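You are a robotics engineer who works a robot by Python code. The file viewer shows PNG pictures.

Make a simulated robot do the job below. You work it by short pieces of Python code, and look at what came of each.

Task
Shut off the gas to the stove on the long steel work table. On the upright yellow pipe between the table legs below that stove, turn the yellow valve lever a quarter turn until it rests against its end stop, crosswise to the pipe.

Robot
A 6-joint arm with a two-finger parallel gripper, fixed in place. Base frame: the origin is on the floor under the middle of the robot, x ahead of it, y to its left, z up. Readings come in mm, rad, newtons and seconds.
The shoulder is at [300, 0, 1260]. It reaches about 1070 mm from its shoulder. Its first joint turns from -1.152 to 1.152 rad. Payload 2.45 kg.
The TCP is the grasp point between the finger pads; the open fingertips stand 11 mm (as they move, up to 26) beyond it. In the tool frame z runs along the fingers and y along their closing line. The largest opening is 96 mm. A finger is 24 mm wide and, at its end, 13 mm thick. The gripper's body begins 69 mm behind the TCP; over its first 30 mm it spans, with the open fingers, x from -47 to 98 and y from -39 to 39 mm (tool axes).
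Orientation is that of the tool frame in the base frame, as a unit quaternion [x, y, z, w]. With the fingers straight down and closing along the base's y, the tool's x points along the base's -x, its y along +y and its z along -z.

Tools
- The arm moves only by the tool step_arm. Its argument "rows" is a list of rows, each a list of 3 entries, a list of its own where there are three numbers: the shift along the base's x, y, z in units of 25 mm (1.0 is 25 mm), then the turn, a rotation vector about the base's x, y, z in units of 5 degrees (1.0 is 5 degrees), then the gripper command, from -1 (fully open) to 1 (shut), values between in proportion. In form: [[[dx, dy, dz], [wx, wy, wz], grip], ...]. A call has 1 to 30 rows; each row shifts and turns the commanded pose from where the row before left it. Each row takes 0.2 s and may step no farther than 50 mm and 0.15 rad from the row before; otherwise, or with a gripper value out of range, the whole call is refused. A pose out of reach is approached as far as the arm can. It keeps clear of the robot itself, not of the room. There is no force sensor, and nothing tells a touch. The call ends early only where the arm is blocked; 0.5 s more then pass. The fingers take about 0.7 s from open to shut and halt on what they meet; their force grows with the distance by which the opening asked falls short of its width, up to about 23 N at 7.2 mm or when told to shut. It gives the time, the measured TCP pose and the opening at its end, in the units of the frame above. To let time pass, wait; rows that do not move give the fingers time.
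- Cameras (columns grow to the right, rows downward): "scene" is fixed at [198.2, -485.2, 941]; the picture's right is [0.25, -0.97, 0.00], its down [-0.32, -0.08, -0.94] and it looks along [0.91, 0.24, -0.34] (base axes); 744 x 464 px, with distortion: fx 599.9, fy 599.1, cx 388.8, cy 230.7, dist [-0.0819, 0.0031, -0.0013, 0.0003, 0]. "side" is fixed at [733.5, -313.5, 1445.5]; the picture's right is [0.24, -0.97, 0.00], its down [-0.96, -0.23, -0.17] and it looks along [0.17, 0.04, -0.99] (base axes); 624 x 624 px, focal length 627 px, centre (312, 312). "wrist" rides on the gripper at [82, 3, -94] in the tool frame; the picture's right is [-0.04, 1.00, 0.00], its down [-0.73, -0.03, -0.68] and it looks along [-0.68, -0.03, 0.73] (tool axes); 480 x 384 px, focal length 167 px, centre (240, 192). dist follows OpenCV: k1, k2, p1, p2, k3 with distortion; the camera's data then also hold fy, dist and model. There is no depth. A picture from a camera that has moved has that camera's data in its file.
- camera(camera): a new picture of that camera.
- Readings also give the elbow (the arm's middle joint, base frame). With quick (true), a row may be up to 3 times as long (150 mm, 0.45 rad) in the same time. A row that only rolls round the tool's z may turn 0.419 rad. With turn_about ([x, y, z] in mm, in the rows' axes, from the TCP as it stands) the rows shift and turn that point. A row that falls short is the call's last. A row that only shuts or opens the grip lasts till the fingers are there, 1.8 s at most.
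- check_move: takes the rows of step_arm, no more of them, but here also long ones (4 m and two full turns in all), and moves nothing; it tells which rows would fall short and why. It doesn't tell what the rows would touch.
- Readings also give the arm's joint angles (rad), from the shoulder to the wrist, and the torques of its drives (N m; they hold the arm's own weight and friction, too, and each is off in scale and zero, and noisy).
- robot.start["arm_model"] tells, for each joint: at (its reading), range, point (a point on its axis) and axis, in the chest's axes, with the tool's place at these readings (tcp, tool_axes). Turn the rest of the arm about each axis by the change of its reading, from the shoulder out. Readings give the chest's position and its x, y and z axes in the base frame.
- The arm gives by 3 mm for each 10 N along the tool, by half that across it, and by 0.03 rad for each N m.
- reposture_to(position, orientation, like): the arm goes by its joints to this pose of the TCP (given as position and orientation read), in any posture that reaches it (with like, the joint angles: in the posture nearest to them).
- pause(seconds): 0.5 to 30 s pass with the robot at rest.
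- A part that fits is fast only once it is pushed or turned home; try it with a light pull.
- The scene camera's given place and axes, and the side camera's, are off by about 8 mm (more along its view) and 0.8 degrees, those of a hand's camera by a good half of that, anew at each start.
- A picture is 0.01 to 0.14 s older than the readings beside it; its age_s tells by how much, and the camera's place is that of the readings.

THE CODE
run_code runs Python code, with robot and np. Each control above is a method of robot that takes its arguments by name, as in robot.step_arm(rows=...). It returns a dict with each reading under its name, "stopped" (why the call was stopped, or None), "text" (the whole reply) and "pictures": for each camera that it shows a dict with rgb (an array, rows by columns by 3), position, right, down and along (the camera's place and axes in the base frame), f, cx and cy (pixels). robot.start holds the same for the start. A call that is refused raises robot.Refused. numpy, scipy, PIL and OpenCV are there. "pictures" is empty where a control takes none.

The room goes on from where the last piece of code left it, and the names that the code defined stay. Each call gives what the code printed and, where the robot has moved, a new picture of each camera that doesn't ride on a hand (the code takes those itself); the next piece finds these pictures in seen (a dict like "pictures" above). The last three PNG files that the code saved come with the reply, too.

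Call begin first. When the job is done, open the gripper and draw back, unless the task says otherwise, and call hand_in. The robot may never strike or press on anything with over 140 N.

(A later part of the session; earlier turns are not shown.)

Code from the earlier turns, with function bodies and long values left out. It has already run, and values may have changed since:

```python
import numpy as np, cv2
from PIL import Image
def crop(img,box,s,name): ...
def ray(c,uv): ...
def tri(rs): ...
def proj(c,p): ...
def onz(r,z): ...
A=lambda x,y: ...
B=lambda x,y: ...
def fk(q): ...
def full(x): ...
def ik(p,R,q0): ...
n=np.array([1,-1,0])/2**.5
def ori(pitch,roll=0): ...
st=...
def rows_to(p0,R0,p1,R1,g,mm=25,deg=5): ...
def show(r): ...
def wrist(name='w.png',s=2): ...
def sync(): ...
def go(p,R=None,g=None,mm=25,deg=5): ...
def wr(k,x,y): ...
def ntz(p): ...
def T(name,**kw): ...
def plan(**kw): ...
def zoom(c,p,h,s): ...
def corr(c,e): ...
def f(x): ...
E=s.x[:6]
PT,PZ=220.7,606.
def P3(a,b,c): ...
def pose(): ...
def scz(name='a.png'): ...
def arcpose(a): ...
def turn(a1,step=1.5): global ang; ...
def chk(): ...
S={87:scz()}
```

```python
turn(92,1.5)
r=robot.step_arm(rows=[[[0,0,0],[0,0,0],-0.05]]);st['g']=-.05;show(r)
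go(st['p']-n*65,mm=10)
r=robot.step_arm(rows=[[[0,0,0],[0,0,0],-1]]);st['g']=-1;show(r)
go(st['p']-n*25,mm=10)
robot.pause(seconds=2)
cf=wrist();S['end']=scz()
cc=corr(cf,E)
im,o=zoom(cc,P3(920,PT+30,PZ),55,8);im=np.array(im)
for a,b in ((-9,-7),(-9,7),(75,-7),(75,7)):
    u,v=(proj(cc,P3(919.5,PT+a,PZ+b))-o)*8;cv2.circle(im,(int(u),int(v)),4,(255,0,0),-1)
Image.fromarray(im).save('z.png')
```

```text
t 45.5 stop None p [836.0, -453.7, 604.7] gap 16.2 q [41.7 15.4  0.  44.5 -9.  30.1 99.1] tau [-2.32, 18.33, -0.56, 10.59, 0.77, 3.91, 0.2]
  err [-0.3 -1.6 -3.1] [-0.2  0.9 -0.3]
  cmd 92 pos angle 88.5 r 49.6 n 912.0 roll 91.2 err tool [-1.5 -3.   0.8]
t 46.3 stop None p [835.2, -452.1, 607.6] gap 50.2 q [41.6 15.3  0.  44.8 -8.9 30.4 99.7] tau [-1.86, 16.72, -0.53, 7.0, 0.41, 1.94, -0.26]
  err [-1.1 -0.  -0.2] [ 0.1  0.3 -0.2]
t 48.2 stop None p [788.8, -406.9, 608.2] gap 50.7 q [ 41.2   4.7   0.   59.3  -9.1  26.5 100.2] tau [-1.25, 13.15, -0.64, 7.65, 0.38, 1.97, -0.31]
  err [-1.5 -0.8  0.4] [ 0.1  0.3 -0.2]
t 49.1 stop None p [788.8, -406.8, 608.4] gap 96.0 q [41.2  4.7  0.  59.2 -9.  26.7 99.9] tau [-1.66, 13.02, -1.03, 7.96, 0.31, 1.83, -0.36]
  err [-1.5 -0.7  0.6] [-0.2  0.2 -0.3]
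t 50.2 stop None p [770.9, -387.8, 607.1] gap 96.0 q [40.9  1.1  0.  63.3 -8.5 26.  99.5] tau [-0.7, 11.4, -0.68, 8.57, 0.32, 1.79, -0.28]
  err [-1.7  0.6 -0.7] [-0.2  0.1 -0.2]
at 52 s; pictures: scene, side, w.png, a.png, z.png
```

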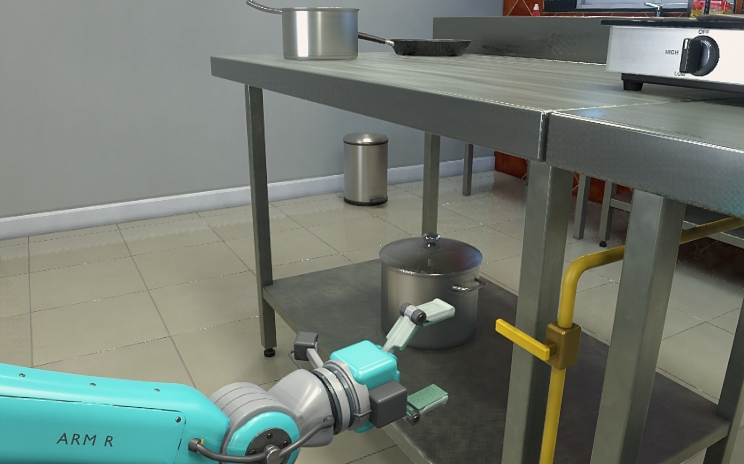

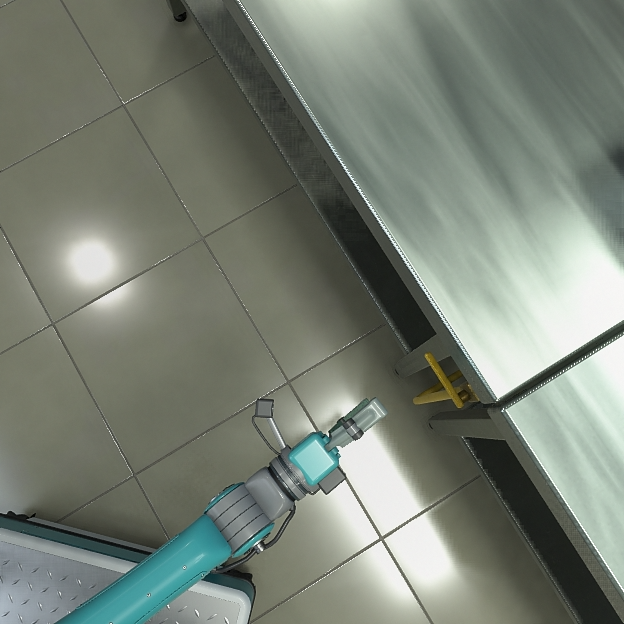

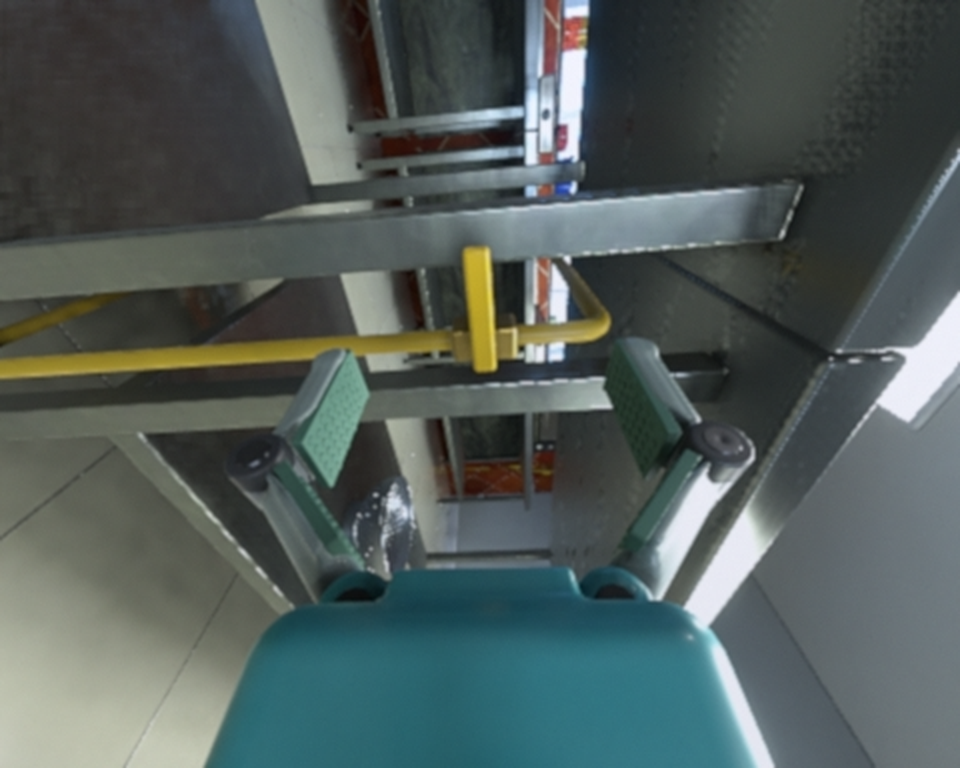

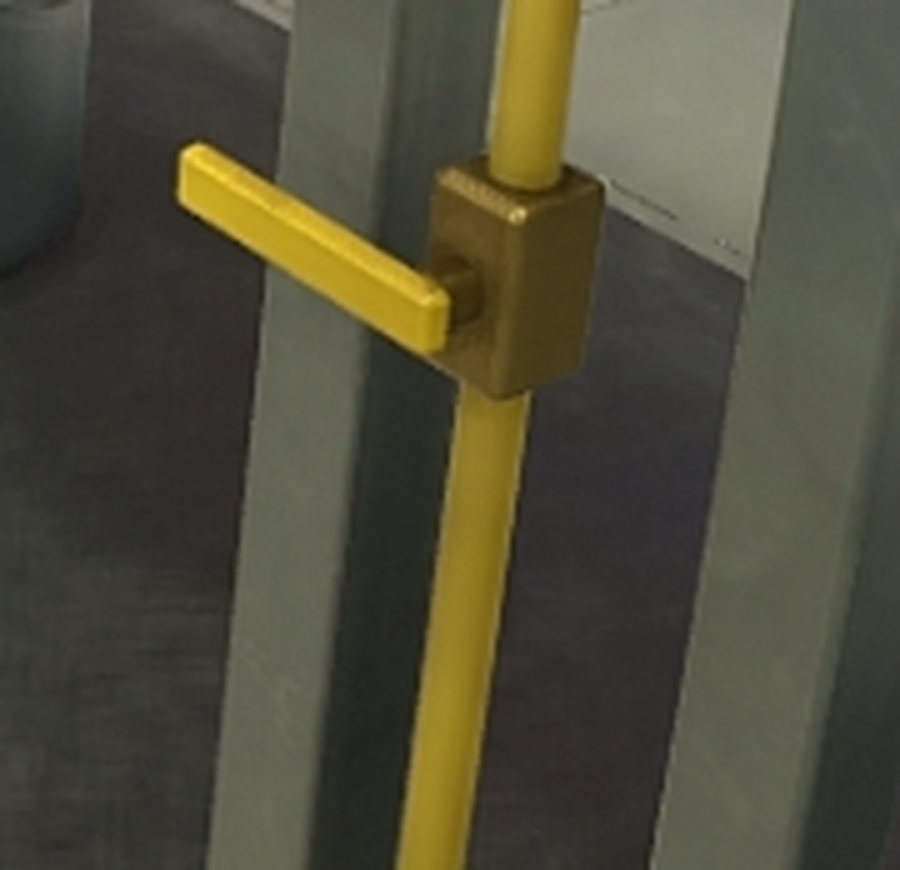

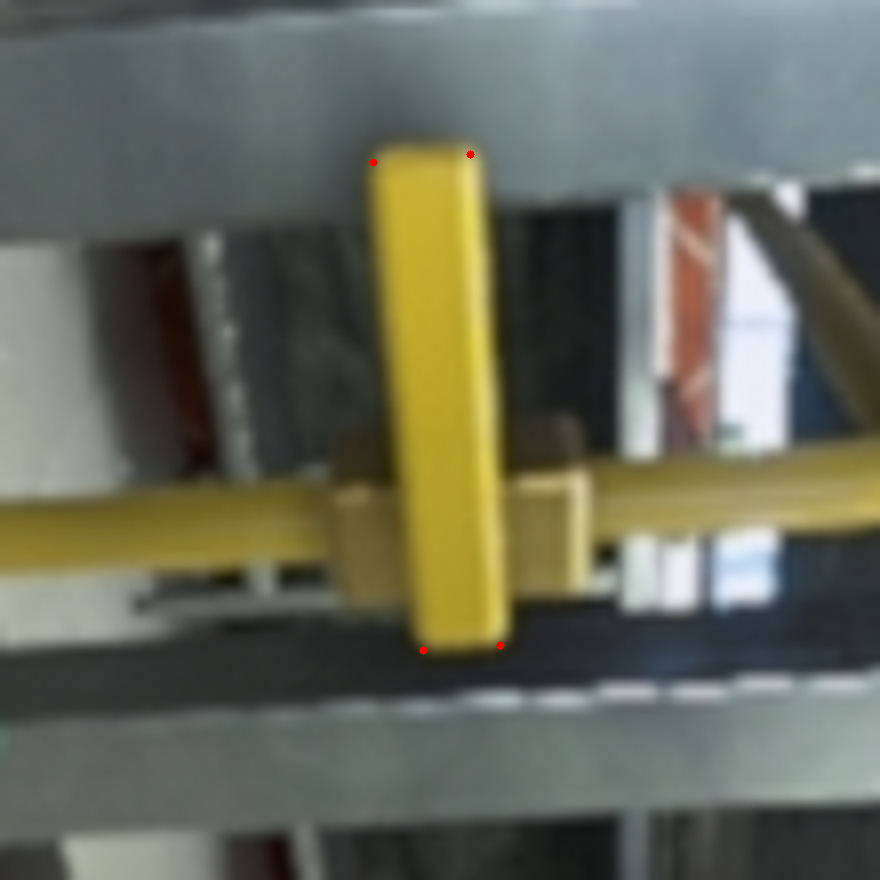

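Request:
hand_in()

```text
Handed in.
```

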